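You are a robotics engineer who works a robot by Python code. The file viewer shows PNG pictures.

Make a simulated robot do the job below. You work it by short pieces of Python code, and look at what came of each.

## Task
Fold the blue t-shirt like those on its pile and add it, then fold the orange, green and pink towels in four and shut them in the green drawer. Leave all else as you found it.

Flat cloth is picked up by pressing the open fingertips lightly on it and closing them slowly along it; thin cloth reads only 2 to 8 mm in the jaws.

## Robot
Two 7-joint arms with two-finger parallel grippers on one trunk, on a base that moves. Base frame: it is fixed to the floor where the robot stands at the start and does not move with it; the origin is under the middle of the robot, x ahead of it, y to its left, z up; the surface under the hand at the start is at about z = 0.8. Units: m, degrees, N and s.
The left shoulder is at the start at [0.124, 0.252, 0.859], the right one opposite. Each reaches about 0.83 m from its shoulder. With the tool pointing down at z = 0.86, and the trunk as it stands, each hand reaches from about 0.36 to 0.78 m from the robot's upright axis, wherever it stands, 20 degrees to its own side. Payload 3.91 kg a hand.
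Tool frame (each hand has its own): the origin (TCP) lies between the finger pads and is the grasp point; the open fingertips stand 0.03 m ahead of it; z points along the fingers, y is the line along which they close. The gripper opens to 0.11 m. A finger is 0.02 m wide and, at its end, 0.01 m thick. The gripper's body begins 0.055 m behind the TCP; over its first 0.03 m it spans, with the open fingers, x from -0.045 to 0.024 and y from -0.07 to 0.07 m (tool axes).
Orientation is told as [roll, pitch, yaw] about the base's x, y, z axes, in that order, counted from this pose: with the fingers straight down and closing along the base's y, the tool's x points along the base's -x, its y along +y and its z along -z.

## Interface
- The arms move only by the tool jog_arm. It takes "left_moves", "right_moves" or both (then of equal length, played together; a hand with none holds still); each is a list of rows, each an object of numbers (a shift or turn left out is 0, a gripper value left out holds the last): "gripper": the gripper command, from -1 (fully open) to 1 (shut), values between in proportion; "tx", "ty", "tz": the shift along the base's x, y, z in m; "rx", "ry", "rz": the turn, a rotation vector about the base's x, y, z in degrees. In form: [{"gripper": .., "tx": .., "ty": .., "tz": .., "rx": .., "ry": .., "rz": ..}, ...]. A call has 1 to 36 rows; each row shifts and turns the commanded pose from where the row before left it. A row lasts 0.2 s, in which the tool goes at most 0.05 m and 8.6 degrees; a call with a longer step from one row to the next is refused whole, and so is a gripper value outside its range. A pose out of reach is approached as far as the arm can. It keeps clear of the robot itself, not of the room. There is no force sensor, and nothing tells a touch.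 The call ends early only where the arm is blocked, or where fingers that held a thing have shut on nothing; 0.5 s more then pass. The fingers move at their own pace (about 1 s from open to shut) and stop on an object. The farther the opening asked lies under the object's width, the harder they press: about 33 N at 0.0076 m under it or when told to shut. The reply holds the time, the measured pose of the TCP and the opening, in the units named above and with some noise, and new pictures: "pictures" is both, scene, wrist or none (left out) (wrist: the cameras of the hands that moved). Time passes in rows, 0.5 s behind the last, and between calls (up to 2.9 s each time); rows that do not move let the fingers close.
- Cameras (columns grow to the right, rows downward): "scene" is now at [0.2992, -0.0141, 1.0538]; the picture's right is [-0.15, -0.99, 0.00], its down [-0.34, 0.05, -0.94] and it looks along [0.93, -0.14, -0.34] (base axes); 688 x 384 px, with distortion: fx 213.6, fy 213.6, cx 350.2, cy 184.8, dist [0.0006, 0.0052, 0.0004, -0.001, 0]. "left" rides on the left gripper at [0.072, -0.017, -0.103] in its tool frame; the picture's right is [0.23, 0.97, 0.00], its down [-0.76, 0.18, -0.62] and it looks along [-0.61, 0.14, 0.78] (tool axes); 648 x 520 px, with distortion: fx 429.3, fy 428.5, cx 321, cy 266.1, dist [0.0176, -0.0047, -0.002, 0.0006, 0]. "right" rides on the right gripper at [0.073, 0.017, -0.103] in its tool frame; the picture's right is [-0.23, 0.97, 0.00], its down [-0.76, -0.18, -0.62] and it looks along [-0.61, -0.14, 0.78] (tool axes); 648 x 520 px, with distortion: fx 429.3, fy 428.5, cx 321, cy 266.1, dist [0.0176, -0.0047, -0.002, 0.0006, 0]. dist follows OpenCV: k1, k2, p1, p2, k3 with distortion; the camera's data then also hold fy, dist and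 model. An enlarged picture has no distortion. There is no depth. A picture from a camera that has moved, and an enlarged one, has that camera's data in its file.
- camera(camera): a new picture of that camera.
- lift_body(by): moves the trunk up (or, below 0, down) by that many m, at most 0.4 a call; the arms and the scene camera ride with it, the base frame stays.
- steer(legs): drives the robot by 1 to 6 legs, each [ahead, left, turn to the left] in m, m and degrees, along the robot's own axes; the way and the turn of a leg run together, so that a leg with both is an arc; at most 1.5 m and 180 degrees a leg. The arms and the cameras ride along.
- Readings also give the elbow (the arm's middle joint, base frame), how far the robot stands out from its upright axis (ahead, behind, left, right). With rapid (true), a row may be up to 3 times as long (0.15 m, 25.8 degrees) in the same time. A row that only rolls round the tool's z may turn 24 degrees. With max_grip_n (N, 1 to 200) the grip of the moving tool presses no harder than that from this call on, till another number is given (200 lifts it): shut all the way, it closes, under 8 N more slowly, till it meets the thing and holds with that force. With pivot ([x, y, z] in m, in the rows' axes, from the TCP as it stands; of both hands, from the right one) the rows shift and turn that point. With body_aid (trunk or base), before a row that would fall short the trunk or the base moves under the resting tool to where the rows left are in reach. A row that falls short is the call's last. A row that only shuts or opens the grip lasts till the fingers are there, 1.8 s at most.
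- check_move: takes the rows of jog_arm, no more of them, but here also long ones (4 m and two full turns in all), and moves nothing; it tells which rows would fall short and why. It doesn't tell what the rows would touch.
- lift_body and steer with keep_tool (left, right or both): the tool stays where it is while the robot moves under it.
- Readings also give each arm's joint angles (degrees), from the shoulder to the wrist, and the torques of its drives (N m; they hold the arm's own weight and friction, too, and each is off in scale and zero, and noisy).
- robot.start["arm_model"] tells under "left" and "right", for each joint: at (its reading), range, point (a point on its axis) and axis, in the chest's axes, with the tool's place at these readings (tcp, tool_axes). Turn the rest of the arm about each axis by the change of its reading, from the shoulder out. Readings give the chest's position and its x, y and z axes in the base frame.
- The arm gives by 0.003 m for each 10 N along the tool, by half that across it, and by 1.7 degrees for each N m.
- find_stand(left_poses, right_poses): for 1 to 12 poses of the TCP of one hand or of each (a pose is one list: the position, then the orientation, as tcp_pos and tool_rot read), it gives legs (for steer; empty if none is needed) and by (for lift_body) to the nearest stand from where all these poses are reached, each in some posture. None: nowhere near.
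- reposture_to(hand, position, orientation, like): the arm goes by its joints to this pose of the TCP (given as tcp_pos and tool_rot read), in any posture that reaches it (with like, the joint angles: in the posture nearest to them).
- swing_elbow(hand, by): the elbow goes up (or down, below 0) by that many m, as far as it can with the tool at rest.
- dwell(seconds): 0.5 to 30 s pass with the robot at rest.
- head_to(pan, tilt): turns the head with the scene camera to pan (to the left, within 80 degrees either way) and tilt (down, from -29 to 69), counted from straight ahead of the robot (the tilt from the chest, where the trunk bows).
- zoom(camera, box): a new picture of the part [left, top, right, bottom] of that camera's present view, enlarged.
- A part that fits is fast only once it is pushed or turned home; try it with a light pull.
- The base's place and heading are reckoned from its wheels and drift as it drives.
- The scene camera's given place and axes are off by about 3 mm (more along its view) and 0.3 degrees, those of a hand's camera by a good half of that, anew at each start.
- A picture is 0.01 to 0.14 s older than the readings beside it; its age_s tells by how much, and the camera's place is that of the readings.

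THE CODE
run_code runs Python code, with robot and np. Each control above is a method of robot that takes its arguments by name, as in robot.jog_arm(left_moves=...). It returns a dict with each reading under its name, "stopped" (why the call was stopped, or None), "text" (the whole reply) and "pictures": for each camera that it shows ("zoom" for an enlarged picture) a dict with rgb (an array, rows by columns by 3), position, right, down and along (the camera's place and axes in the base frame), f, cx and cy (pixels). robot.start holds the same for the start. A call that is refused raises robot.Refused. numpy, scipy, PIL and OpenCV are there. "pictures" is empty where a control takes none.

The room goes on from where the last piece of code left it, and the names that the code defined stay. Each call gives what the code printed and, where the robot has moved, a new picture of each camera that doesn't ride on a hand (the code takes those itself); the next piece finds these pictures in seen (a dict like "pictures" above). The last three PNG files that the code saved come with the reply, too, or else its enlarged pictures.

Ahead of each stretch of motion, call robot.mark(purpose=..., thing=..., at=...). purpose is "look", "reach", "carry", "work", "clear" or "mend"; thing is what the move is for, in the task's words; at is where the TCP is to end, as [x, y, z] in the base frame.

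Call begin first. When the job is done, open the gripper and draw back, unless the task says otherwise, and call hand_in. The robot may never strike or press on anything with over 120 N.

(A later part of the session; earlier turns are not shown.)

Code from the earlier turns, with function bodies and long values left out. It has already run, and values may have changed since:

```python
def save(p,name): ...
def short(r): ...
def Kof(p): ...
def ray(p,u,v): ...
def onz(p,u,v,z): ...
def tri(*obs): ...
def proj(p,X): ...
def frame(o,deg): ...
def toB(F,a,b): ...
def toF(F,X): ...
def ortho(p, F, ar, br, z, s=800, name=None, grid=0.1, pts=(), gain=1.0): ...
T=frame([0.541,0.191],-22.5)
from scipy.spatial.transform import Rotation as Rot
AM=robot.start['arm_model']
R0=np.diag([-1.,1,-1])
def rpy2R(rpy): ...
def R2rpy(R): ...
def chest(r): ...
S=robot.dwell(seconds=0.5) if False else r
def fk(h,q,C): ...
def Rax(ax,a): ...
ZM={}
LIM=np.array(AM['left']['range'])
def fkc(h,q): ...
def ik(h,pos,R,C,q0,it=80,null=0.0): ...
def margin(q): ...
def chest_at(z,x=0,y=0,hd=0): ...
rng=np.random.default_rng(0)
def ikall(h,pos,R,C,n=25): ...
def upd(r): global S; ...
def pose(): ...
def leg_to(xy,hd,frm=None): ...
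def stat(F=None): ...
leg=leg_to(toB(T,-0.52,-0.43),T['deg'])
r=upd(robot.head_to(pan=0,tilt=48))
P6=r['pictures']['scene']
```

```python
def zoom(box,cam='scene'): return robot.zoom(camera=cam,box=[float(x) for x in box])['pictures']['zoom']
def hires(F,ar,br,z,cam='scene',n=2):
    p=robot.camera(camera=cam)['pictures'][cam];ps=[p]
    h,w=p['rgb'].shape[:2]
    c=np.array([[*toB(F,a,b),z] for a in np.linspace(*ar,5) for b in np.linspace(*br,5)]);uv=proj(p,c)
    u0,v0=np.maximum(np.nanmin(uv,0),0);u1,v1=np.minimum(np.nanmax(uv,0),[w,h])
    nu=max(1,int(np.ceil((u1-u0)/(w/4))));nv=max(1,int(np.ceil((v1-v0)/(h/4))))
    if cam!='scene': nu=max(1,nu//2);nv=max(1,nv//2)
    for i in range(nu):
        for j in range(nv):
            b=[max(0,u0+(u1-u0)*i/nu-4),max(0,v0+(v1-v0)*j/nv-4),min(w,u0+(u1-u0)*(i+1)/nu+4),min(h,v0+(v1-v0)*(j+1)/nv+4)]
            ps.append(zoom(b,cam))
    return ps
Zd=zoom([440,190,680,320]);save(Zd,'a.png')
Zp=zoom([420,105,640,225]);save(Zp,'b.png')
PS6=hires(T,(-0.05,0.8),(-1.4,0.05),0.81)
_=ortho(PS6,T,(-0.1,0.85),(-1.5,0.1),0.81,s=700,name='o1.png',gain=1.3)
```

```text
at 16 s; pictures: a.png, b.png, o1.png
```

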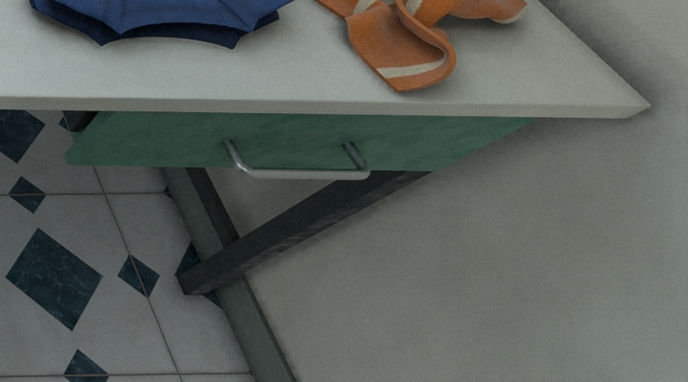

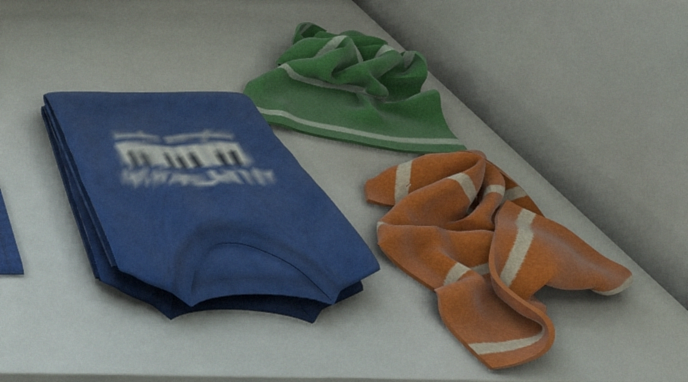

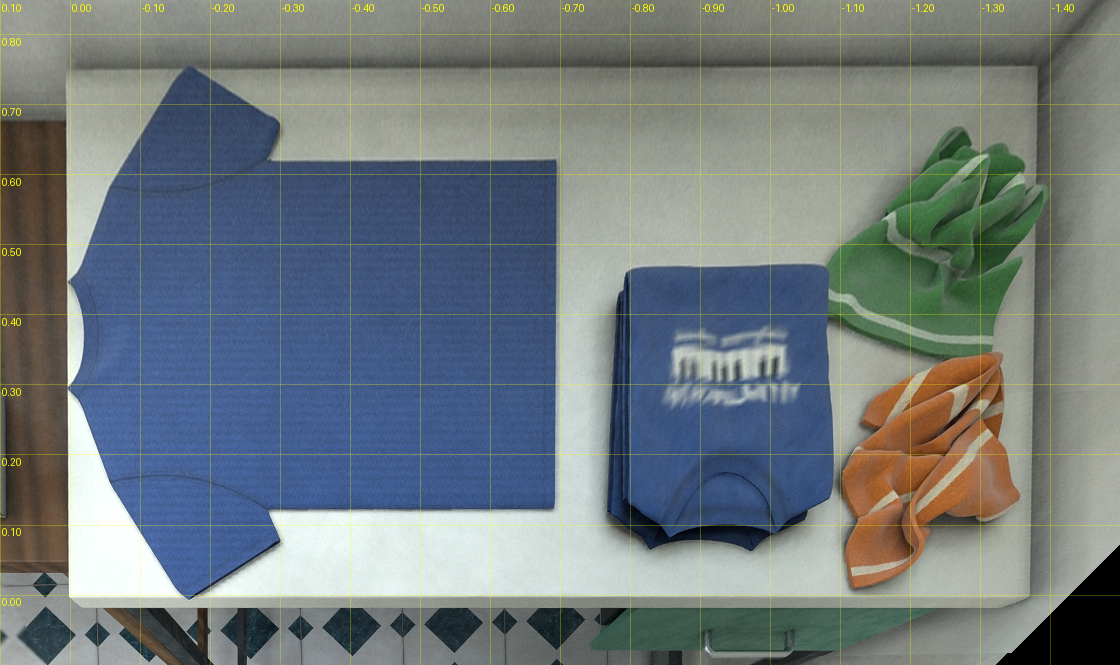

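```python
def PT(a,b,z,F=None): return np.r_[toB(F or T,a,b),z]
def RT(rpy,F=None): return Rax([0,0,1],np.radians((F or T)['deg']))@rpy2R(rpy)
def cur(h): return np.array(S[h+'_tcp_pos']),rpy2R(S[h+'_tool_rot'])
def repo(h,pos,R,like):
    r=upd(robot.reposture_to(hand=h,position=[float(x) for x in pos],orientation=[float(x) for x in R2rpy(R)],like=[float(x) for x in like]));return r
def cam(h):
    return robot.camera(camera=h)['pictures'][h]
QN=np.array([86,49,-87,105,70,-79,-33.])
C=chest(S)
pl=PT(-0.03,-0.16,1.22);Rl=RT([0,0,-140])
ql,e=ik('left',pl,Rl,C,QN,null=0.3);print(ql,e)
pr=PT(0.04,-0.70,1.0);Rr=RT([0,0,90])
qr,e=ik('right',pr,Rr,C,QN,null=0.3);print(qr,e)
robot.mark(purpose="reach", thing="blue t-shirt", at=list(pl))
repo('left',pl,Rl,ql);stat()
HL=cam('left');save(HL,'left.png')
```

```text
[ 142.053   43.691 -100.856   89.726  113.293 -101.934  -94.659] 1.5764644943479823e-07
[112.079  43.348 -95.427  85.397  92.09  -86.425 -47.186] 4.868072008946168e-08
t 21.8 base [-0.521 -0.435] 1.0 chest z 1.2069 out [0.56, 0.28, 0.54, 0.58] stopped None
  left [-0.0304, -0.1595, 1.22] [   0.1   -0.2 -140. ] w 0.11 q [138, 44, -95, 90, 111, -105, -94] elb z 1.3211
  right [-0.148, -0.8685, 1.2955] [0.2 0.5 0.7] w 0.11 q [19, 128, 19, 97, 131, -101, 18] elb z 1.4109
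at 22 s; pictures: scene, left.png
```

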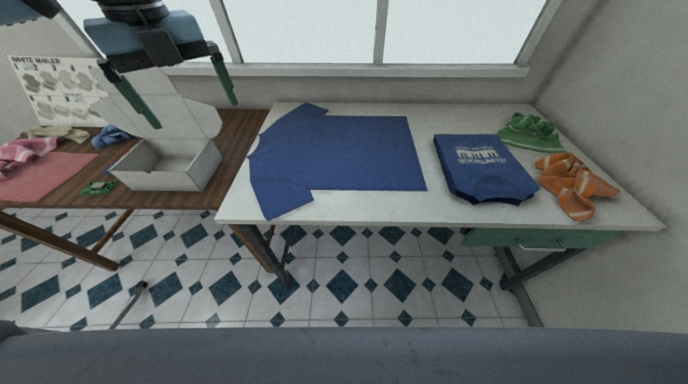

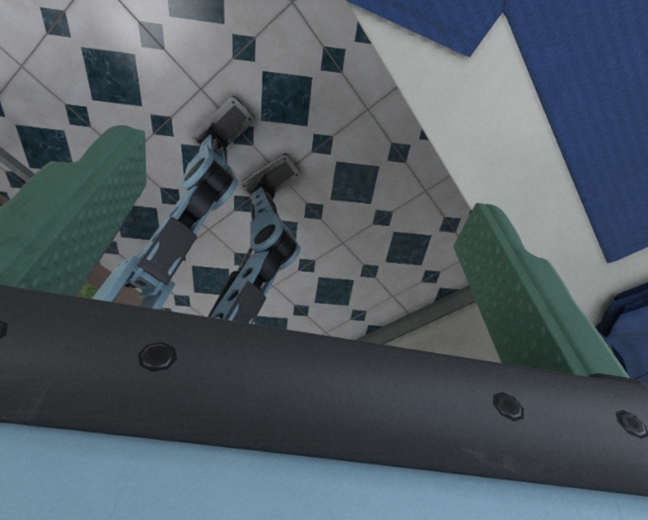

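```python
for nm,(u,v,z) in dict(toeL=(243,108,0.02),toeR=(292,162,0.02),kneeL=(215,160,0.42),kneeL2=(215,160,0.35),kneeR=(280,232,0.42),kneeR2=(280,232,0.35),thighL=(150,265,0.6),thighL2=(150,265,0.7)).items():
    print(nm,toF(T,onz(HL,u,v,z))-toF(T,pose()[0]))
print(tri((HL,469,56),(P6,313,201)),tri((HL,504,12),(P6,310,190)),tri((HL,607,262),(P6,427,190)))
zs=zoom([210,170,330,237]);save(zs,'a.png')
zs2=zoom([330,0,560,185],'left');save(zs2,'b.png')
```

```text
toeL [0.087 0.123]
toeR [ 0.095 -0.098]
kneeL [0.094 0.142]
kneeL2 [0.06  0.127]
kneeR [ 0.085 -0.094]
kneeR2 [ 0.05  -0.127]
thighL [-0.104  0.093]
thighL2 [-0.016  0.127]
(array([ 0.499, -0.111,  0.803]), [0.0029, 0.0029]) (array([ 0.549, -0.113,  0.805]), [0.0035, 0.0035]) (array([ 0.39 , -0.487,  0.814]), [0.005, 0.005])
at 22 s; pictures: a.png, b.png
```

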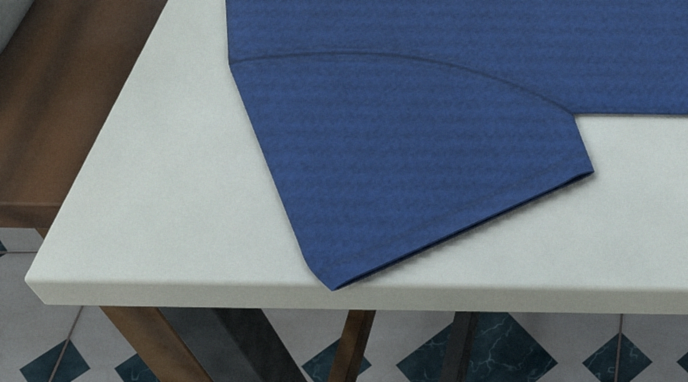

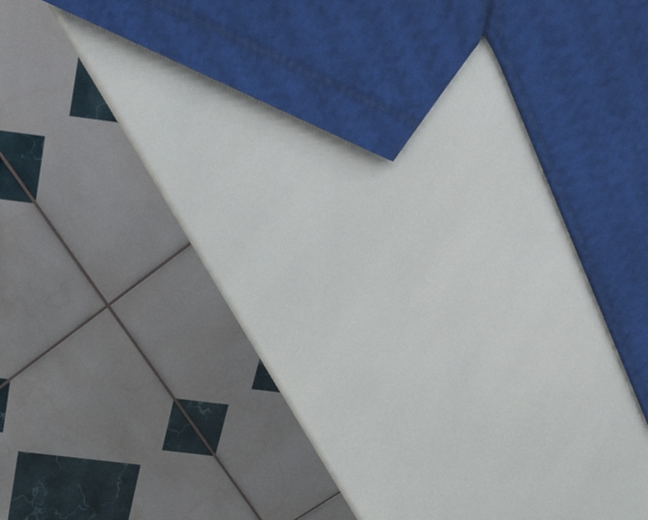

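```python
from scipy.spatial.transform import Slerp
def g_of(w): return float(np.clip(1-2*w/0.11,-1,1))
GW={'left':0.11,'right':0.11}
def mkrows(p0,R0_,seq):
    rows=[];p=np.array(p0);R=R0_
    for P,Rn,w in seq:
        d=P-p;rv=np.degrees(Rot.from_matrix(Rn@R.T).as_rotvec())
        row=dict(tx=float(d[0]),ty=float(d[1]),tz=float(d[2]),rx=float(rv[0]),ry=float(rv[1]),rz=float(rv[2]))
        if w is not None: row['gripper']=g_of(w)
        rows.append(row);p=P;R=Rn
    return rows
def ease(n):
    t=np.arange(1,n+1)/n
    if n<4: return t
    v=np.minimum(1,np.minimum(np.arange(1,n+1),np.arange(n,0,-1))/2.0+0.0);return np.cumsum(v)/v.sum()
def build(h,wps,start=None):
    # wps: list of dict(p=(a,b,z), r=rpy in T, w=width); returns dense samples with waypoint parameter
    p,R=start or cur(h);Ps=[p];Rs=[R];Ws=[GW[h]]
    for wp in wps:
        Ps.append(PT(*wp['p']) if wp.get('p') is not None else Ps[-1]+(np.r_[toB(T,*wp['d'][:2])-T['o'],wp['d'][2]] if 'd' in wp else 0))
        Rs.append((RT(wp['r']) if np.ndim(wp['r'])==1 else wp['r']) if wp.get('r') is not None else Rs[-1]);Ws.append(wp.get('w',Ws[-1]))
    return np.array(Ps),Rs,np.array(Ws,float)
def sample(B,s,smooth):
    Ps,Rs,Ws=B;n=len(Ps);k=np.arange(n)
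    if smooth and n>2:
        from scipy.interpolate import PchipInterpolator
        P=PchipInterpolator(k,Ps)(s)
    else: P=np.stack([np.interp(s,k,Ps[:,i]) for i in range(3)],-1)
    R=Slerp(k,Rot.from_matrix(np.array(Rs)))(np.clip(s,0,n-1))
    return P,R,np.interp(s,k,Ws)
def plan(L=None,R=None,v=0.04,wv=7.5,smooth=True,n=None,gv=0.02):
    Bs={h:build(h,w) for h,w in (('left',L),('right',R)) if w}
    m=len(next(iter(Bs.values()))[0])-1
    s=np.linspace(0,m,m*60+1);cost=np.zeros(len(s)-1)
    for h,B in Bs.items():
        P,Rr,W=sample(B,s,smooth)
        c=np.maximum(np.linalg.norm(np.diff(P,axis=0),axis=1)/v,np.degrees((Rr[1:]*Rr[:-1].inv()).magnitude())/wv)
        c=np.maximum(c,np.abs(np.diff(W))/gv);cost=np.maximum(cost,c)
    cum=np.r_[0,np.cumsum(cost+1e-9)]
    N=n or max(1,int(np.ceil(cum[-1])))
    if N>=3 and not n: N+=1
    ss=np.interp(ease(N)*cum[-1],cum,s);out={}
    for h,B in Bs.items():
        P,Rr,W=sample(B,ss,smooth);chg=np.ptp(B[2])>1e-6
        out[h]=(B,[(P[i],Rr[i].as_matrix(),W[i] if chg else None) for i in range(N)])
    return out
def chk(pl):
    kw={h+'_moves':mkrows(B[0][0],B[1][0],seq) for h,(B,seq) in pl.items()}
    N=len(next(iter(kw.values())))
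    if N>36:
        kw={h+'_moves':mkrows(B[0][0],B[1][0],seq[::-1][::int(np.ceil(N/36))][::-1]) for h,(B,seq) in pl.items()}
    t=robot.check_move(**kw)['text'];return t
def run(pl,force=False,**opt):
    t=chk(pl)
    if 'fall short' in t and not force:
        print('NOT RUN:',t);raise RuntimeError('short')
    kw={h+'_moves':mkrows(B[0][0],B[1][0],seq) for h,(B,seq) in pl.items()}
    N=len(next(iter(kw.values())))
    for i in range(0,N,36):
        r=upd(robot.jog_arm(**{k:v[i:i+36] for k,v in kw.items()},**opt))
        if r['stopped']: print('STOPPED',r['stopped']);break
    for h,(B,seq) in pl.items():
        GW[h]=float(B[2][-1]);err=np.array(S[h+'_tcp_pos'])-B[0][-1]
        print(h,'rows',N,'err mm',np.round(np.r_[err[:2]@T['ex'],err[:2]@T['ey'],err[2]]*1000,1),'tq',S[h+'_joint torques'])
    return r
def go(L=None,R=None,v=0.04,wv=7.5,smooth=True,n=None,gv=0.02,force=False,**opt):
    return run(plan(L,R,v,wv,smooth,n,gv),force,**opt)
def W(a=None,b=None,z=None,r=None,w=None):
    d={}
    if a is not None: d['p']=(a,b,z)
    if r is not None: d['r']=r
    if w is not None: d['w']=w
    return d
def D(da=0,db=0,dz=0,r=None,w=None):
    d={'d':(da,db,dz)}
    if r is not None: d['r']=r
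    if w is not None: d['w']=w
    return d
def mark(purpose,thing,a,b,z): robot.mark(purpose=purpose,thing=thing,at=[float(x) for x in PT(a,b,z)])
pr=PT(0.10,-0.68,1.02);qr,e=ik('right',pr,Rr,chest(S),QN,null=0.05);print(qr,e)
mark('reach','blue t-shirt',0.145,-0.672,0.90)
repo('right',pr,Rr,qr);stat()
go(L=[W(0.038,-0.178,0.90,[0,0,-90],0.06)],R=[W(0.147,-0.672,0.90,[0,0,90],0.06)]);stat()
HL2=cam('left');HR2=cam('right');save(HL2,'left.png');save(HR2,'right.png')
```

```text
[108.641  31.783 -86.483  65.388  88.066 -92.492 -55.544] 1.810464814016846e-08
t 26.2 base [-0.521 -0.435] 1.0 chest z 1.2065 out [0.69, 0.28, 0.54, 0.47] stopped None
  left [-0.0301, -0.1599, 1.2197] [   0.1   -0.2 -140.1] w 0.11 q [138, 44, -95, 90, 111, -105, -94] elb z 1.3211
  right [0.0999, -0.6807, 1.0199] [-0.   0.1 90.1] w 0.11 q [110, 32, -88, 66, 89, -92, -56] elb z 1.201
left rows 10 err mm [-0.4 -0.8  0.8] tq [18.96, -0.8, 6.35, -0.37, -0.13, 0.02, 0.07]
right rows 10 err mm [-0.6  0.7  0.7] tq [28.43, 0.07, 5.3, 1.52, -0.06, 0.19, 0.08]
t 28.7 base [-0.521 -0.435] 1.0 chest z 1.2064 out [0.72, 0.28, 0.5, 0.38] stopped None
  left [0.0376, -0.1788, 0.9008] [  0.1   0.2 -89.7] w 0.0601 q [110, 36, -110, 80, 93, -71, -47] elb z 1.1899
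  right [0.1464, -0.6713, 0.9007] [ 0.1 -0.2 90. ] w 0.0601 q [99, 17, -88, 36, 85, -81, -70] elb z 1.141
at 29 s; pictures: scene, left.png, right.png
```

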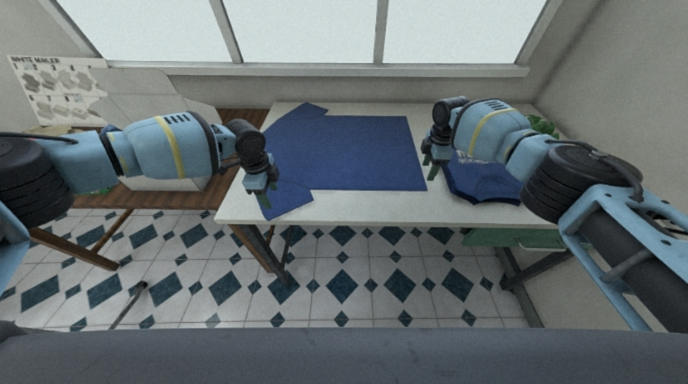

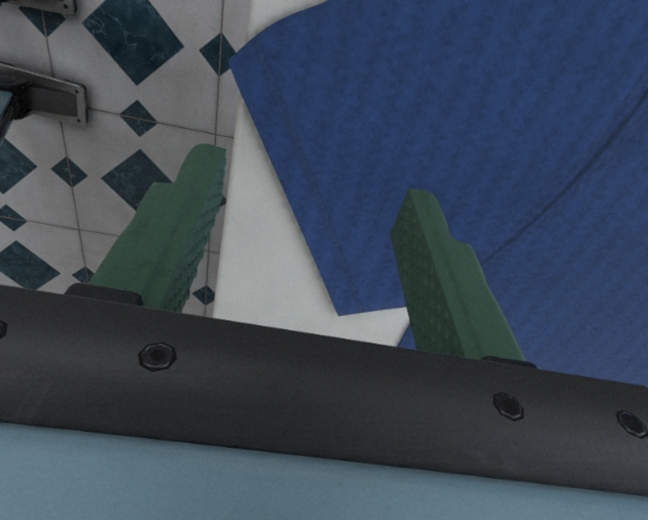

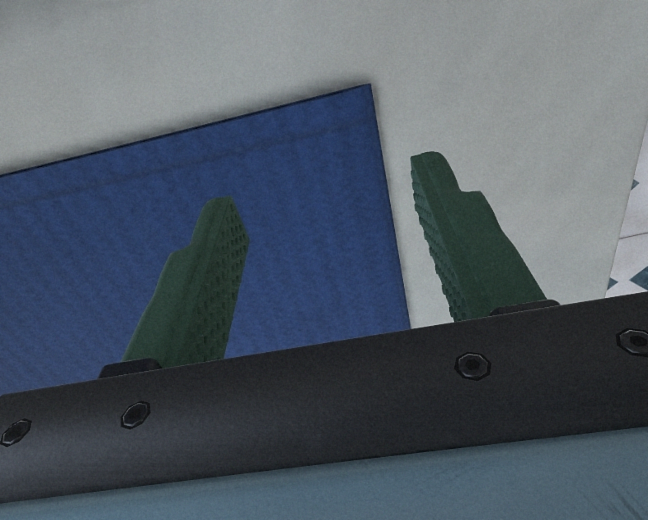

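```python
def triT(*obs,F=None):
    X,e=tri(*obs);return np.r_[toF(F or T,X),X[2]].round(4).tolist(),e
def onT(p,u,v,z,F=None): return toF(F or T,onz(p,u,v,z)).round(4)
print('sleeve low',triT((HL2,339,316),(zs,594,171)),triT((HL2,339,316),(zs2,393,161)))
print('sleeve tip',triT((HL2,229,62),(zs,334,290)))
print('hem',triT((HR2,371,84),(HL,607,262)),triT((HR2,371,84),(P6,427,190)))
for z in (0.80,0.805,0.81): print(z,onT(HL2,229,62,z),onT(HL2,339,316,z),onT(HR2,371,84,z),onT(HL2,225,200,z),onT(HR2,630,180,z))
```

```text
sleeve low ([0.0801, -0.299, 0.8042], [0.0023, 0.0023]) ([0.0751, -0.2915, 0.8105], [0.0012, 0.0012])
sleeve tip ([-0.0047, -0.1639, 0.8029], [0.0045, 0.0045])
hem ([0.1195, -0.6857, 0.807], [0.0011, 0.0011]) ([0.1218, -0.6875, 0.8174], [0.0013, 0.0013])
0.8 [-0.008 -0.161] [ 0.079 -0.301] [ 0.12  -0.683] [-0.003 -0.231] [-0.003 -0.605]
0.805 [-0.007 -0.16 ] [ 0.078 -0.296] [ 0.12  -0.685] [-0.003 -0.227] [-0.    -0.608]
0.81 [-0.007 -0.159] [ 0.076 -0.292] [ 0.121 -0.686] [-0.002 -0.224] [ 0.003 -0.612]
at 29 s; pictures: none, as the robot has not moved
```

```python
mark('reach','blue t-shirt',0.142,-0.666,0.832)
go(L=[W(0.036,-0.172,0.838)],R=[W(0.142,-0.666,0.838)],v=0.02);stat()
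HL3=cam('left');HR3=cam('right');save(HL3,'left.png');save(HR3,'right.png')
```

```text
left rows 5 err mm [ 0.6  0.8 -0.3] tq [19.33, -0.62, 5.75, 0.0, 0.01, -0.02, 0.08]
right rows 5 err mm [ 0.1 -0.7 -0.3] tq [28.1, -0.39, 3.86, 1.05, 0.01, 0.1, 0.04]
t 30.4 base [-0.521 -0.435] 1.0 chest z 1.2065 out [0.72, 0.28, 0.5, 0.35] stopped None
  left [0.0366, -0.1712, 0.8377] [  0.2   0.3 -89.9] w 0.0601 q [103, 34, -111, 76, 91, -65, -48] elb z 1.1571
  right [0.1421, -0.6667, 0.8377] [ 0.  -0.2 90. ] w 0.0601 q [93, 12, -87, 26, 84, -75, -74] elb z 1.1081
at 30 s; pictures: scene, left.png, right.png
```

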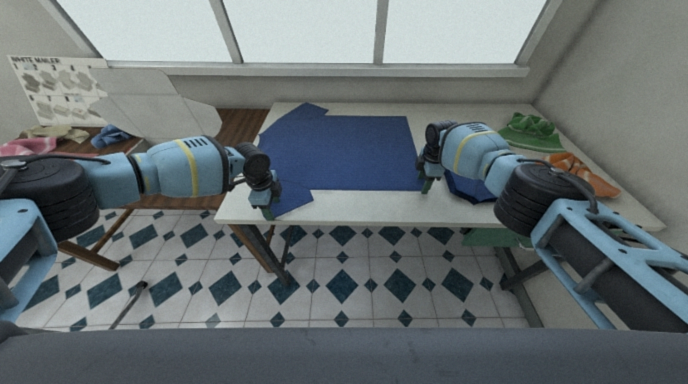

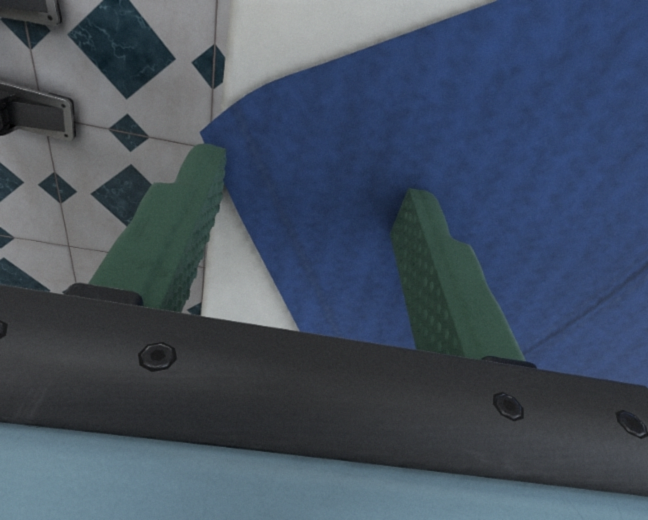

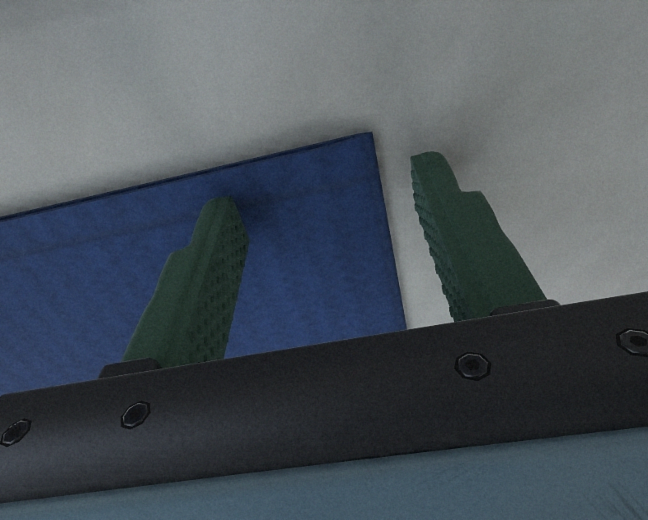

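```python
print(triT((HL2,229,62),(HL3,201,133)),triT((HR2,371,84),(HR3,372,132)))
go(L=[W(0.037,-0.171,0.833)],R=[W(0.143,-0.666,0.833)],n=2);stat()
```

```text
([-0.008, -0.1621, 0.7975], [0.0004, 0.0004]) ([0.1208, -0.686, 0.8087], [0.0002, 0.0002])
left rows 2 err mm [-0.3 -0.6  3.1] tq [16.29, -1.06, 4.65, -0.42, 0.01, 0.17, 0.01]
right rows 2 err mm [ 0.2  0.8 -0.3] tq [28.86, 0.09, 3.34, 1.45, -0.04, 0.07, 0.11]
t 31.2 base [-0.521 -0.435] 1.0 chest z 1.2066 out [0.72, 0.28, 0.5, 0.35] stopped None
  left [0.0367, -0.1716, 0.8361] [  0.2   0.2 -89.9] w 0.0601 q [103, 34, -111, 75, 91, -65, -49] elb z 1.1563
  right [0.1432, -0.6652, 0.8327] [ 0.  -0.3 90. ] w 0.0601 q [93, 10, -87, 22, 84, -75, -77] elb z 1.1058
at 31 s; pictures: scene
```

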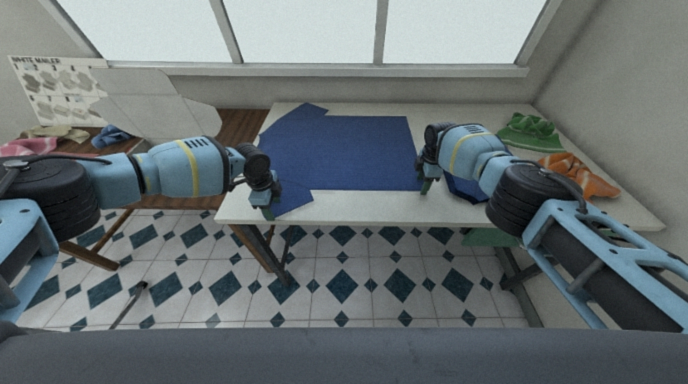

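```python
go(R=[W(0.143,-0.666,0.829)],n=2);stat();print(S['left_joint torques'])
```

```text
right rows 2 err mm [ 0.2 -0.3  2.3] tq [24.12, -0.33, 3.05, 0.8, -0.05, 0.27, 0.05]
t 32.0 base [-0.521 -0.435] 1.0 chest z 1.2066 out [0.72, 0.28, 0.5, 0.35] stopped None
  left [0.0364, -0.1716, 0.8362] [  0.2   0.2 -89.9] w 0.0601 q [103, 34, -111, 75, 91, -65, -49] elb z 1.1563
  right [0.1432, -0.6663, 0.8313] [-0.2 -0.2 90. ] w 0.0599 q [93, 10, -87, 21, 84, -74, -77] elb z 1.105
[16.3, -1.19, 4.62, -0.13, 0.04, 0.11, 0.02]
at 32 s; pictures: scene
```

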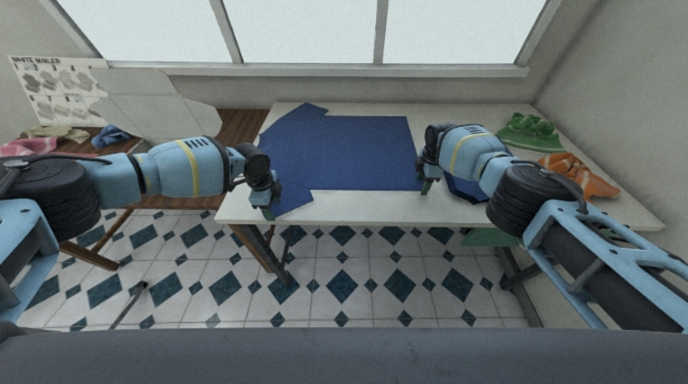

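```python
mark('work','blue t-shirt',0.143,-0.666,0.831)
ws=[0.052,0.044,0.036,0.028,0.02,0.012,0.0]
rows=[dict(gripper=g_of(w)) for w in ws]
upd(robot.jog_arm(left_moves=rows,right_moves=rows));GW.update(left=0,right=0);stat();print(S['left_joint torques'],S['right_joint torques'])
HL3=cam('left');HR3=cam('right');save(HL3,'left.png');save(HR3,'right.png')
```

```text
t 39.9 base [-0.521 -0.435] 1.0 chest z 1.2065 out [0.72, 0.28, 0.5, 0.35] stopped None
  left [0.0367, -0.1722, 0.8361] [  0.3   0.1 -89.7] w 0.004 q [103, 34, -111, 75, 91, -65, -49] elb z 1.155
  right [0.1436, -0.6665, 0.8314] [-0.3  0.  89.9] w 0.0042 q [93, 10, -87, 22, 83, -74, -76] elb z 1.1051
[16.46, -0.52, 4.53, 0.27, 0.21, -0.17, 0.02] [24.53, -0.1, 3.12, 0.79, 0.03, 0.25, 0.08]
at 40 s; pictures: scene, left.png, right.png
```

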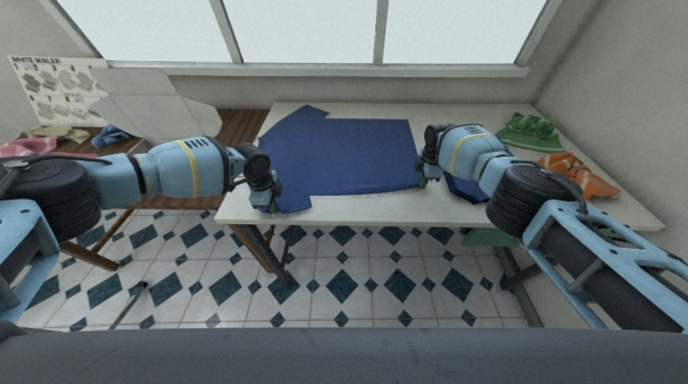

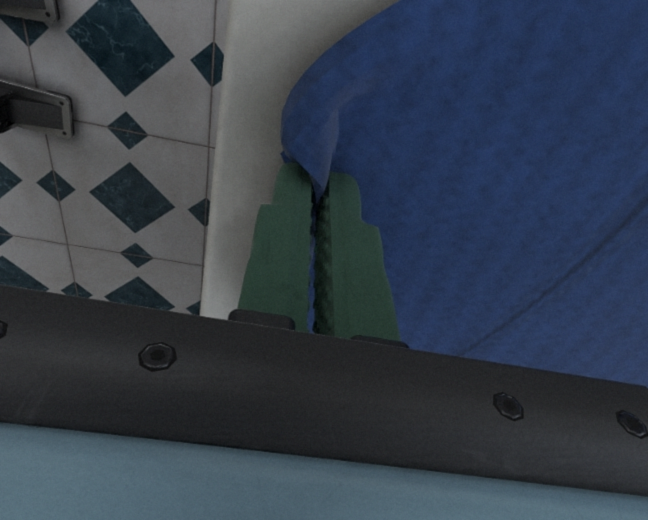

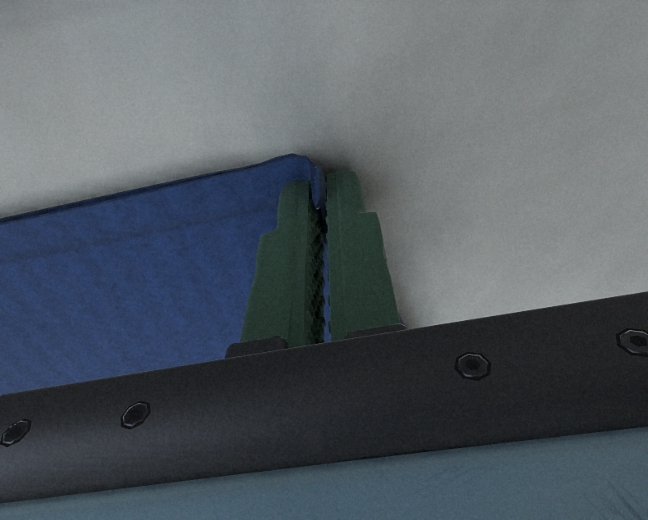

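```python
def top(ar=(-0.15,0.8),br=(-0.85,0.1),z=0.808,s=900,name='o1.png',F=None,pts=(),gain=1.3,grid=0.1):
    F=F or T
    ps=hires(F,ar,br,z);ortho(ps,F,ar,br,z,s=s,name=name,gain=gain,pts=pts,grid=grid);return ps
_=top(name='o1.png')
mark('work','blue t-shirt',-0.04,-0.666,0.85)
go(L=[D(-0.01,0,0.012),D(-0.07,0,0.003)],R=[D(-0.01,0,0.016),D(-0.07,0,0.003)],v=0.02);stat()
_=top(name='o2.png')
```

```text
left rows 6 err mm [ 0.2  0.3 -2.7] tq [17.14, -0.86, 6.28, 0.43, 0.09, -0.26, 0.02]
right rows 6 err mm [-0.1  0.2 -1.5] tq [24.61, 0.27, 8.9, 0.58, 0.1, -0.06, 0.03]
t 41.6 base [-0.521 -0.435] 1.0 chest z 1.2072 out [0.64, 0.28, 0.54, 0.48] stopped None
  left [-0.0431, -0.1719, 0.8484] [  0.    0.2 -89.7] w 0.004 q [106, 44, -114, 98, 84, -64, -35] elb z 1.174
  right [0.0635, -0.6663, 0.8489] [-0.2 -0.1 89.8] w 0.0042 q [94, 33, -92, 70, 81, -75, -50] elb z 1.12
at 42 s; pictures: scene, o1.png, o2.png
```

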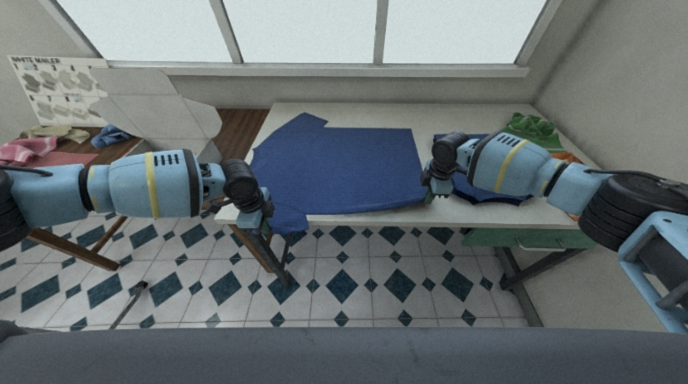

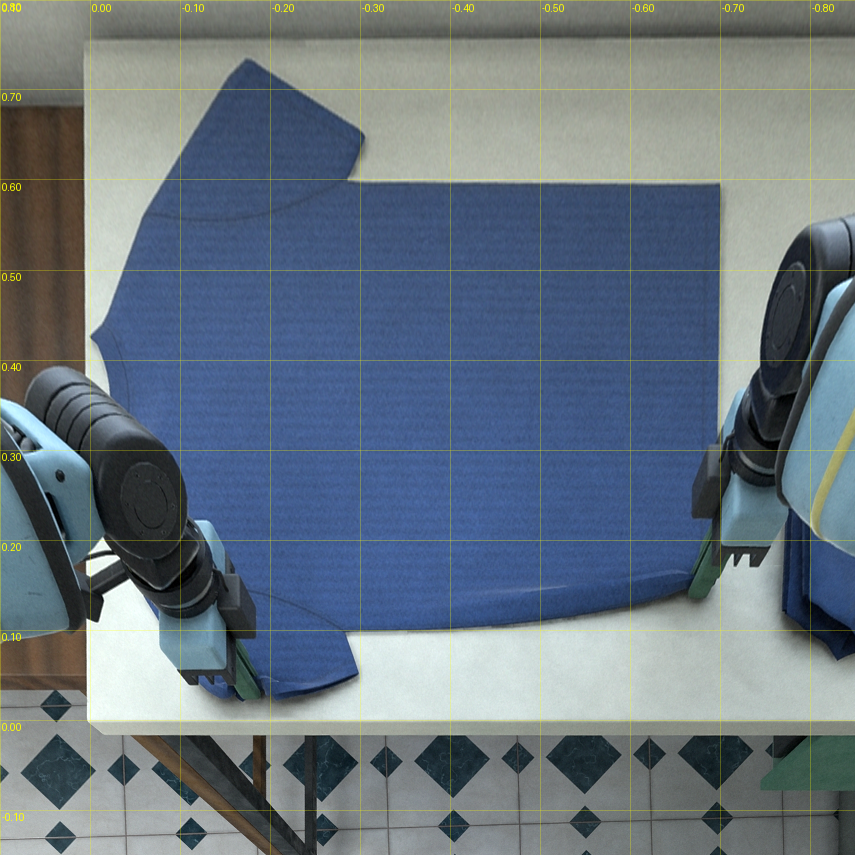

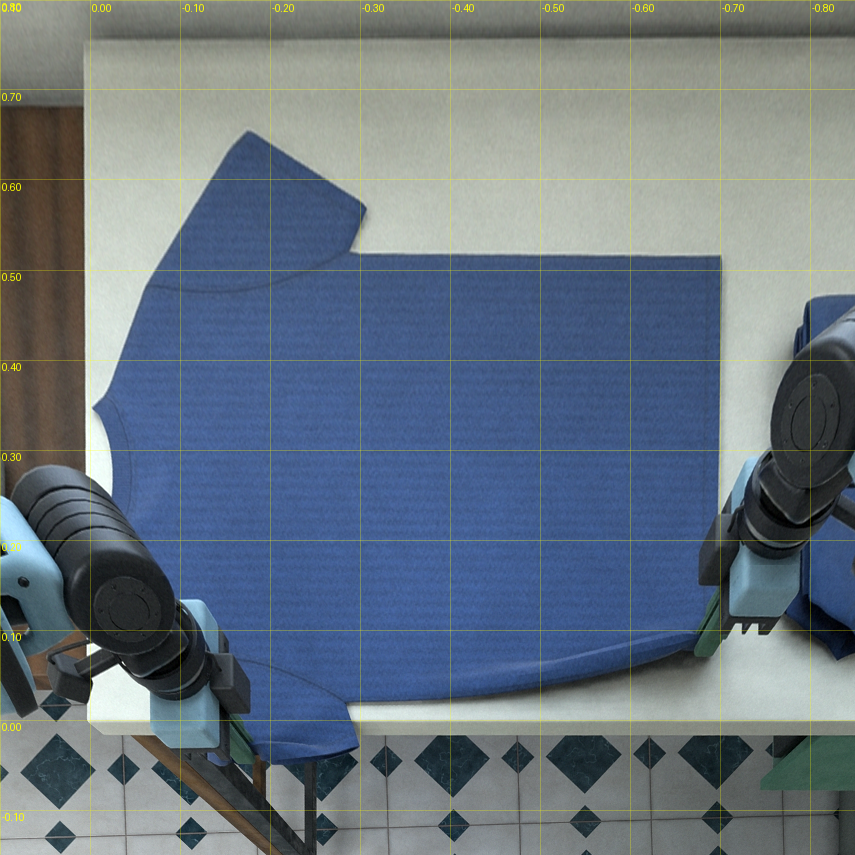

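```python
CMD={}
def upd(r,keep=()):
    global S
    if 'left_tcp_pos' in r: S=r
    return r
def meas(h): return np.array(S[h+'_tcp_pos']),rpy2R(S[h+'_tool_rot'])
def cur(h): return CMD.get(h) or meas(h)
def run(pl,force=False,**opt):
    t=chk(pl)
    if 'fall short' in t and not force:
        print('NOT RUN:',t);raise RuntimeError('short')
    kw={h+'_moves':mkrows(B[0][0],B[1][0],seq) for h,(B,seq) in pl.items()}
    N=len(next(iter(kw.values())))
    for i in range(0,N,36):
        r=upd(robot.jog_arm(**{k:v[i:i+36] for k,v in kw.items()},**opt))
        if r['stopped']: print('STOPPED',r['stopped']);break
    for h,(B,seq) in pl.items():
        GW[h]=float(B[2][-1]);err=np.array(S[h+'_tcp_pos'])-B[0][-1]
        if r['stopped'] or np.linalg.norm(err)>0.012: CMD.pop(h,None)
        elif np.linalg.norm(err)>0.0015 and B[0][-1][2]<0.9 and err[2]>0.001: CMD[h]=(B[0][-1],B[1][-1])
        else: CMD.pop(h,None)
        print(h,'rows',N,'err mm',np.round(np.r_[err[:2]@T['ex'],err[:2]@T['ey'],err[2]]*1000,1),'tq',S[h+'_joint torques'][:4])
    return r
def steer(a,b,hd,F=None,**kw):
    F=F or T
    r=upd(robot.steer(legs=[leg_to(toB(F,a,b),F['deg']+hd)],**kw));CMD.clear();return r
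def Rt(yaw,tilt=0,dirn=180):
    # tool with given yaw, fingers leaned by tilt toward heading dirn (table axes)
    d=np.radians(dirn+T['deg']);ax=np.array([np.sin(d),-np.cos(d),0])
    return Rax(ax,np.radians(tilt))@RT([0,0,yaw])
def Tip(a,b,z,R,w=None):
    P=PT(a,b,z)-0.03*R[:,2];x=toF(T,P);return W(x[0],x[1],P[2],R,w)
print(Rt(0,30,180)[:,2],T['ex'])
af=0.030;z0=0.808
L=[W(-0.146,-0.172,0.85)];R_=[W(-0.040,-0.666,0.849)]
go(L=L,R=R_,v=0.025)
L=[];R_=[]
for th in (30,60,90):
    t=np.radians(th)
    L.append(Tip(af-0.168*np.cos(t),-0.172,z0+0.004+0.158*np.sin(t),Rt(-90)))
    R_.append(Tip(af-0.064*np.cos(t),-0.666,z0+0.006+0.055*np.sin(t),Rt(90)))
mark('work','blue t-shirt',af,-0.172,1.0)
go(L=L,R=R_,v=0.03);stat()
_=top(name='o2.png');save(zoom([200,90,480,250]),'a.png')
```

```text
[-0.462  0.191 -0.866] [ 0.924 -0.383]
left rows 6 err mm [ 0.4 -0.1 -0.7] tq [13.44, -0.33, 5.59, 1.61]
right rows 6 err mm [-0.6  0.1 -0.8] tq [20.67, 0.56, 9.75, 2.08]
left rows 10 err mm [-0.   0.3  0.6] tq [19.7, -1.03, 6.71, -0.81]
right rows 10 err mm [-0.5  0.1  0.3] tq [23.74, 0.86, 9.77, 1.37]
t 46.0 base [-0.521 -0.435] 1.0 chest z 1.2066 out [0.61, 0.28, 0.52, 0.51] stopped None
  left [0.03, -0.1717, 1.0006] [ -0.1  -0.2 -90.3] w 0.004 q [119, 40, -106, 86, 98, -80, -47] elb z 1.237
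  right [0.0295, -0.6659, 0.8993] [-0.1 -0.1 89.8] w 0.0042 q [98, 40, -92, 85, 82, -80, -43] elb z 1.145
at 47 s; pictures: scene, o2.png, a.png
```

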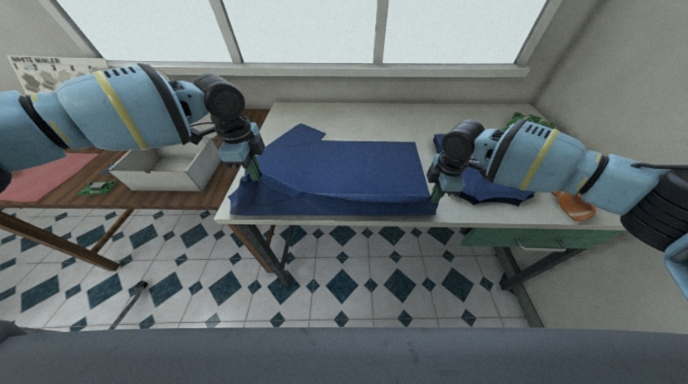

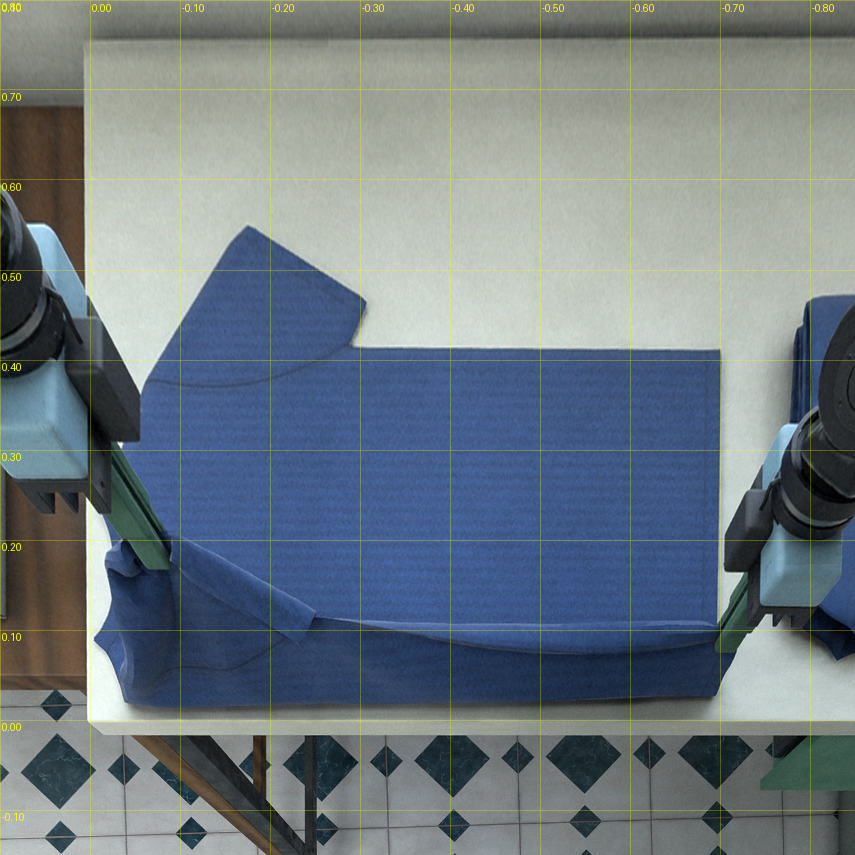

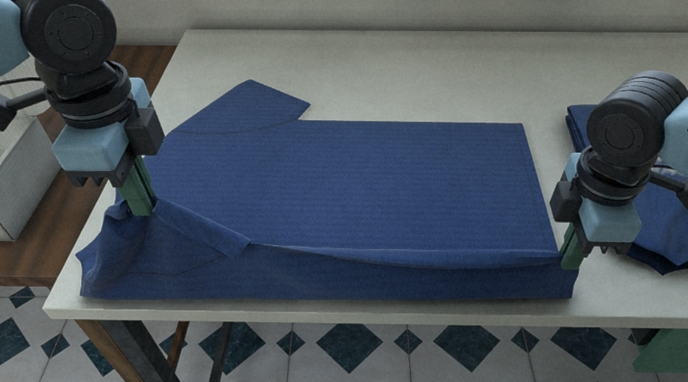

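```python
stat()
mark('work','blue t-shirt',0.21,-0.172,0.855)
steer(-0.33,-0.43,0,keep_tool='both');stat()
L=[];R_=[]
for th,tl in ((120,12),(148,24),(172,33)):
    t=np.radians(th)
    L.append(Tip(af-0.166*np.cos(t),-0.172,z0+0.006+0.150*np.sin(t),Rt(-90,tl)))
    R_.append(Tip(af-0.064*np.cos(t),-0.666,z0+0.018+0.045*np.sin(t),Rt(90,tl)))
pl=plan(L=L,R=R_,v=0.03);print(chk(pl))
```

```text
t 46.0 base [-0.521 -0.435] 1.0 chest z 1.2066 out [0.61, 0.28, 0.52, 0.51] stopped None
  left [0.03, -0.1717, 1.0006] [ -0.1  -0.2 -90.3] w 0.004 q [119, 40, -106, 86, 98, -80, -47] elb z 1.237
  right [0.0295, -0.6659, 0.8993] [-0.1 -0.1 89.8] w 0.0042 q [98, 40, -92, 85, 82, -80, -43] elb z 1.145
t 51.6 base [-0.332 -0.425] -0.5 chest z 1.2061 out [0.42, 0.28, 0.6, 0.58] stopped None
  left [0.0276, -0.1744, 0.9999] [  0.    0.  -90.3] w 0.004 q [126, 61, -110, 132, 92, -80, -20] elb z 1.2401
  right [0.027, -0.6691, 0.8982] [ 0.2  0.  90. ] w 0.0042 q [95, 58, -95, 128, 73, -81, -18] elb z 1.1449
every row is in reach
at 52 s; pictures: scene
```

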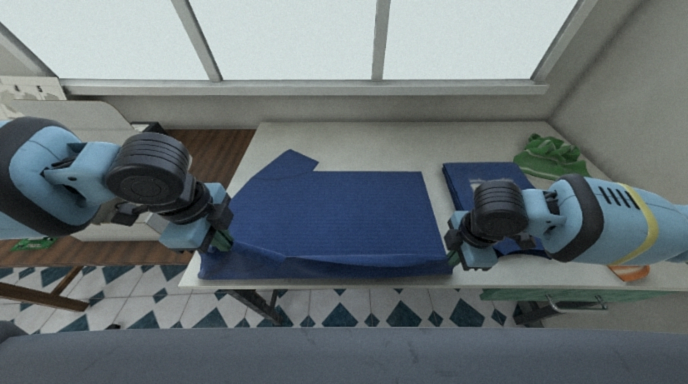

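```python
stat()
run(plan(L=L,R=R_,v=0.03));stat()
_=top(ar=(-0.1,0.8),name='o2.png');save(cam('left'),'left.png');save(cam('right'),'right.png')
```

```text
t 51.6 base [-0.332 -0.425] -0.5 chest z 1.2061 out [0.42, 0.28, 0.6, 0.58] stopped None
  left [0.0276, -0.1744, 0.9999] [  0.    0.  -90.3] w 0.004 q [126, 61, -110, 132, 92, -80, -20] elb z 1.2401
  right [0.027, -0.6691, 0.8982] [ 0.2  0.  90. ] w 0.0042 q [95, 58, -95, 128, 73, -81, -18] elb z 1.1449
left rows 10 err mm [-0.   0.2  0.7] tq [22.35, 0.31, 3.15, -1.09]
right rows 10 err mm [0.1 1.1 0.6] tq [22.69, 0.41, 8.26, 1.34]
t 54.3 base [-0.332 -0.425] -0.5 chest z 1.2063 out [0.7, 0.28, 0.4, 0.49] stopped None
  left [0.2107, -0.1718, 0.8607] [-33.1  -0.2 -89.8] w 0.004 q [98, 18, -109, 37, 112, -100, -72] elb z 1.1271
  right [0.1098, -0.6649, 0.858] [33.   0.1 90.1] w 0.0042 q [92, 36, -94, 79, 101, -98, -47] elb z 1.11
at 55 s; pictures: scene, o2.png, left.png, right.png
```

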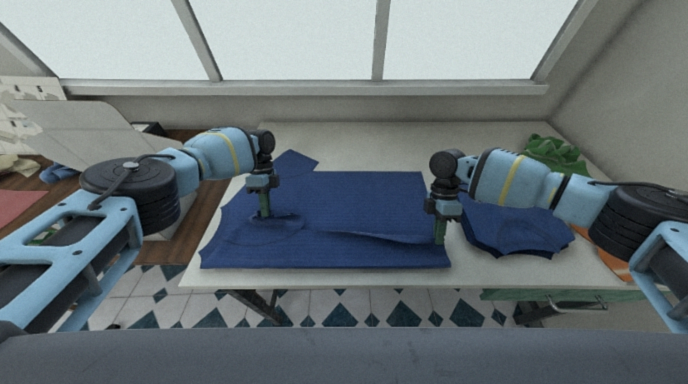

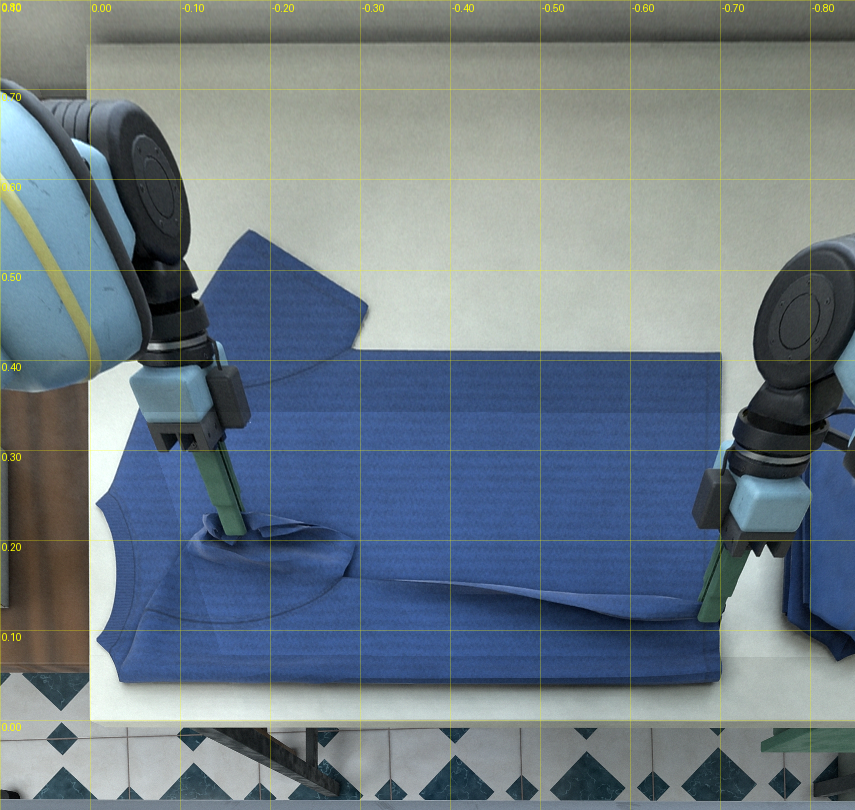

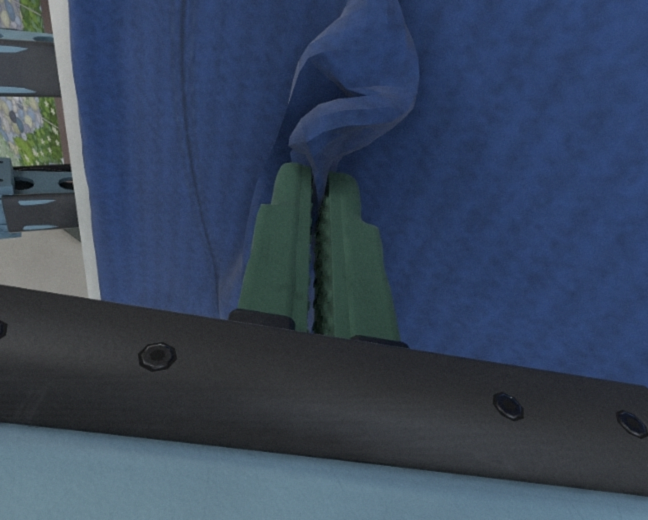

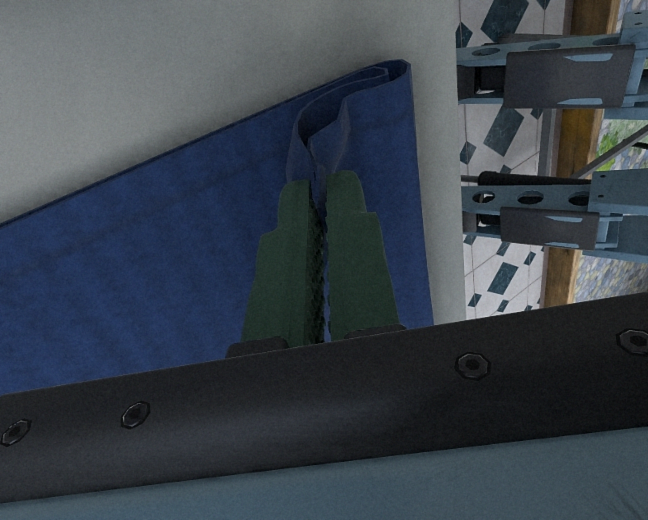

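```python
mark('clear','blue t-shirt',0.28,-0.172,0.93)
go(L=[D(0.0,0,0.004,w=0.035),D(0.035,0,0.02,w=0.05),D(0.04,0,0.06,r=Rt(-90,10),w=0.06)],R=[D(0.0,0,0.004,w=0.035),D(0.035,0,0.02,w=0.05),D(0.06,0,0.06,r=Rt(90,10),w=0.06)],v=0.02,gv=0.012);stat()
_=top(ar=(-0.1,0.8),name='o2.png');save(cam('left'),'left.png');save(cam('right'),'right.png')
```

```text
NOT RUN: left hand would fall short: row 6 (row 6: the arm is stretched; short by 0.017 m and 0.0 degrees; another posture of the arm reaches the last pose; with body_aid the robot looks for a place from which the rows are in reach)
Traceback (most recent call last):
  File "code29", line 3, in <module>
    go(L=[D(0.0,0,0.004,w=0.035),D(0.035,0,0.02,w=0.05),D(0.04,0,0.06,r=Rt(-90,10),w=0.06)],R=[D(0.0,0,0.004,w=0.035),D(0.035,0,0.02,w=0.05),D(0.06,0,0.06,r=Rt(90,10),w=0.06)],v=0.02,gv=0.012);stat()
    ~~^^^^^^^^^^^^^^^^^^^^^^^^^^^^^^^^^^^^^^^^^^^^^^^^^^^^^^^^^^^^^^^^^^^^^^^^^^^^^^^^^^^^^^^^^^^^^^^^^^^^^^^^^^^^^^^^^^^^^^^^^^^^^^^^^^^^^^^^^^^^^^^^^^^^^^^^^^^^^^^^^^^^^^^^^^^^^^^^^^^^^^^^^^
  File "code19", line 68, in go
    return run(plan(L,R,v,wv,smooth,n,gv),force,**opt)
  File "code26", line 12, in run
    print('NOT RUN:',t);raise RuntimeError('short')
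                        ^^^^^^^^^^^^^^^^^^^^^^^^^^^
RuntimeError: short
at 55 s; pictures: scene
```

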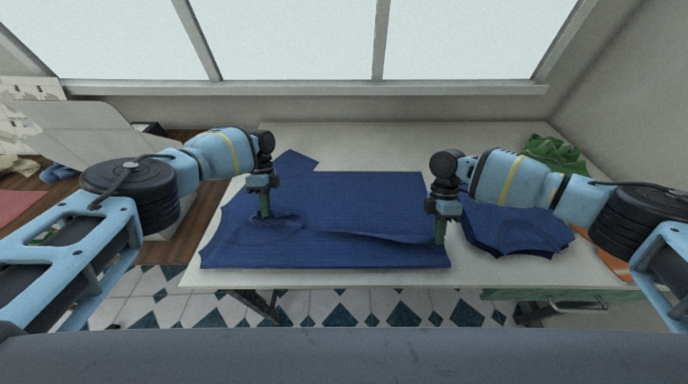

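```python
go(L=[D(0.0,0,0.004,w=0.035),D(0.025,0,0.02,r=Rt(-90,22),w=0.05),D(0.05,0,0.06,r=Rt(-90,0),w=0.06)],R=[D(0.0,0,0.004,w=0.035),D(0.03,0,0.02,r=Rt(90,22),w=0.05),D(0.08,0,0.06,r=Rt(90,0),w=0.06)],v=0.025,gv=0.012);stat()
_=top(ar=(-0.1,0.8),name='o2.png');save(cam('left'),'left.png');save(cam('right'),'right.png')
```

```text
left rows 10 err mm [ 0.7 -0.  -1.1] tq [21.6, -1.08, 5.89, -0.97]
right rows 10 err mm [ 0.7  0.1 -0.6] tq [24.41, 0.27, 10.02, 1.41]
t 57.5 base [-0.332 -0.425] -0.5 chest z 1.2059 out [0.67, 0.28, 0.47, 0.51] stopped None
  left [0.2864, -0.1719, 0.9436] [  0.    0.3 -90.3] w 0.0594 q [113, 30, -110, 64, 101, -75, -58] elb z 1.2068
  right [0.2205, -0.6648, 0.9414] [ 0.   0.  90.2] w 0.0598 q [102, 38, -90, 85, 84, -85, -44] elb z 1.162
at 57 s; pictures: scene, o2.png, left.png, right.png
```

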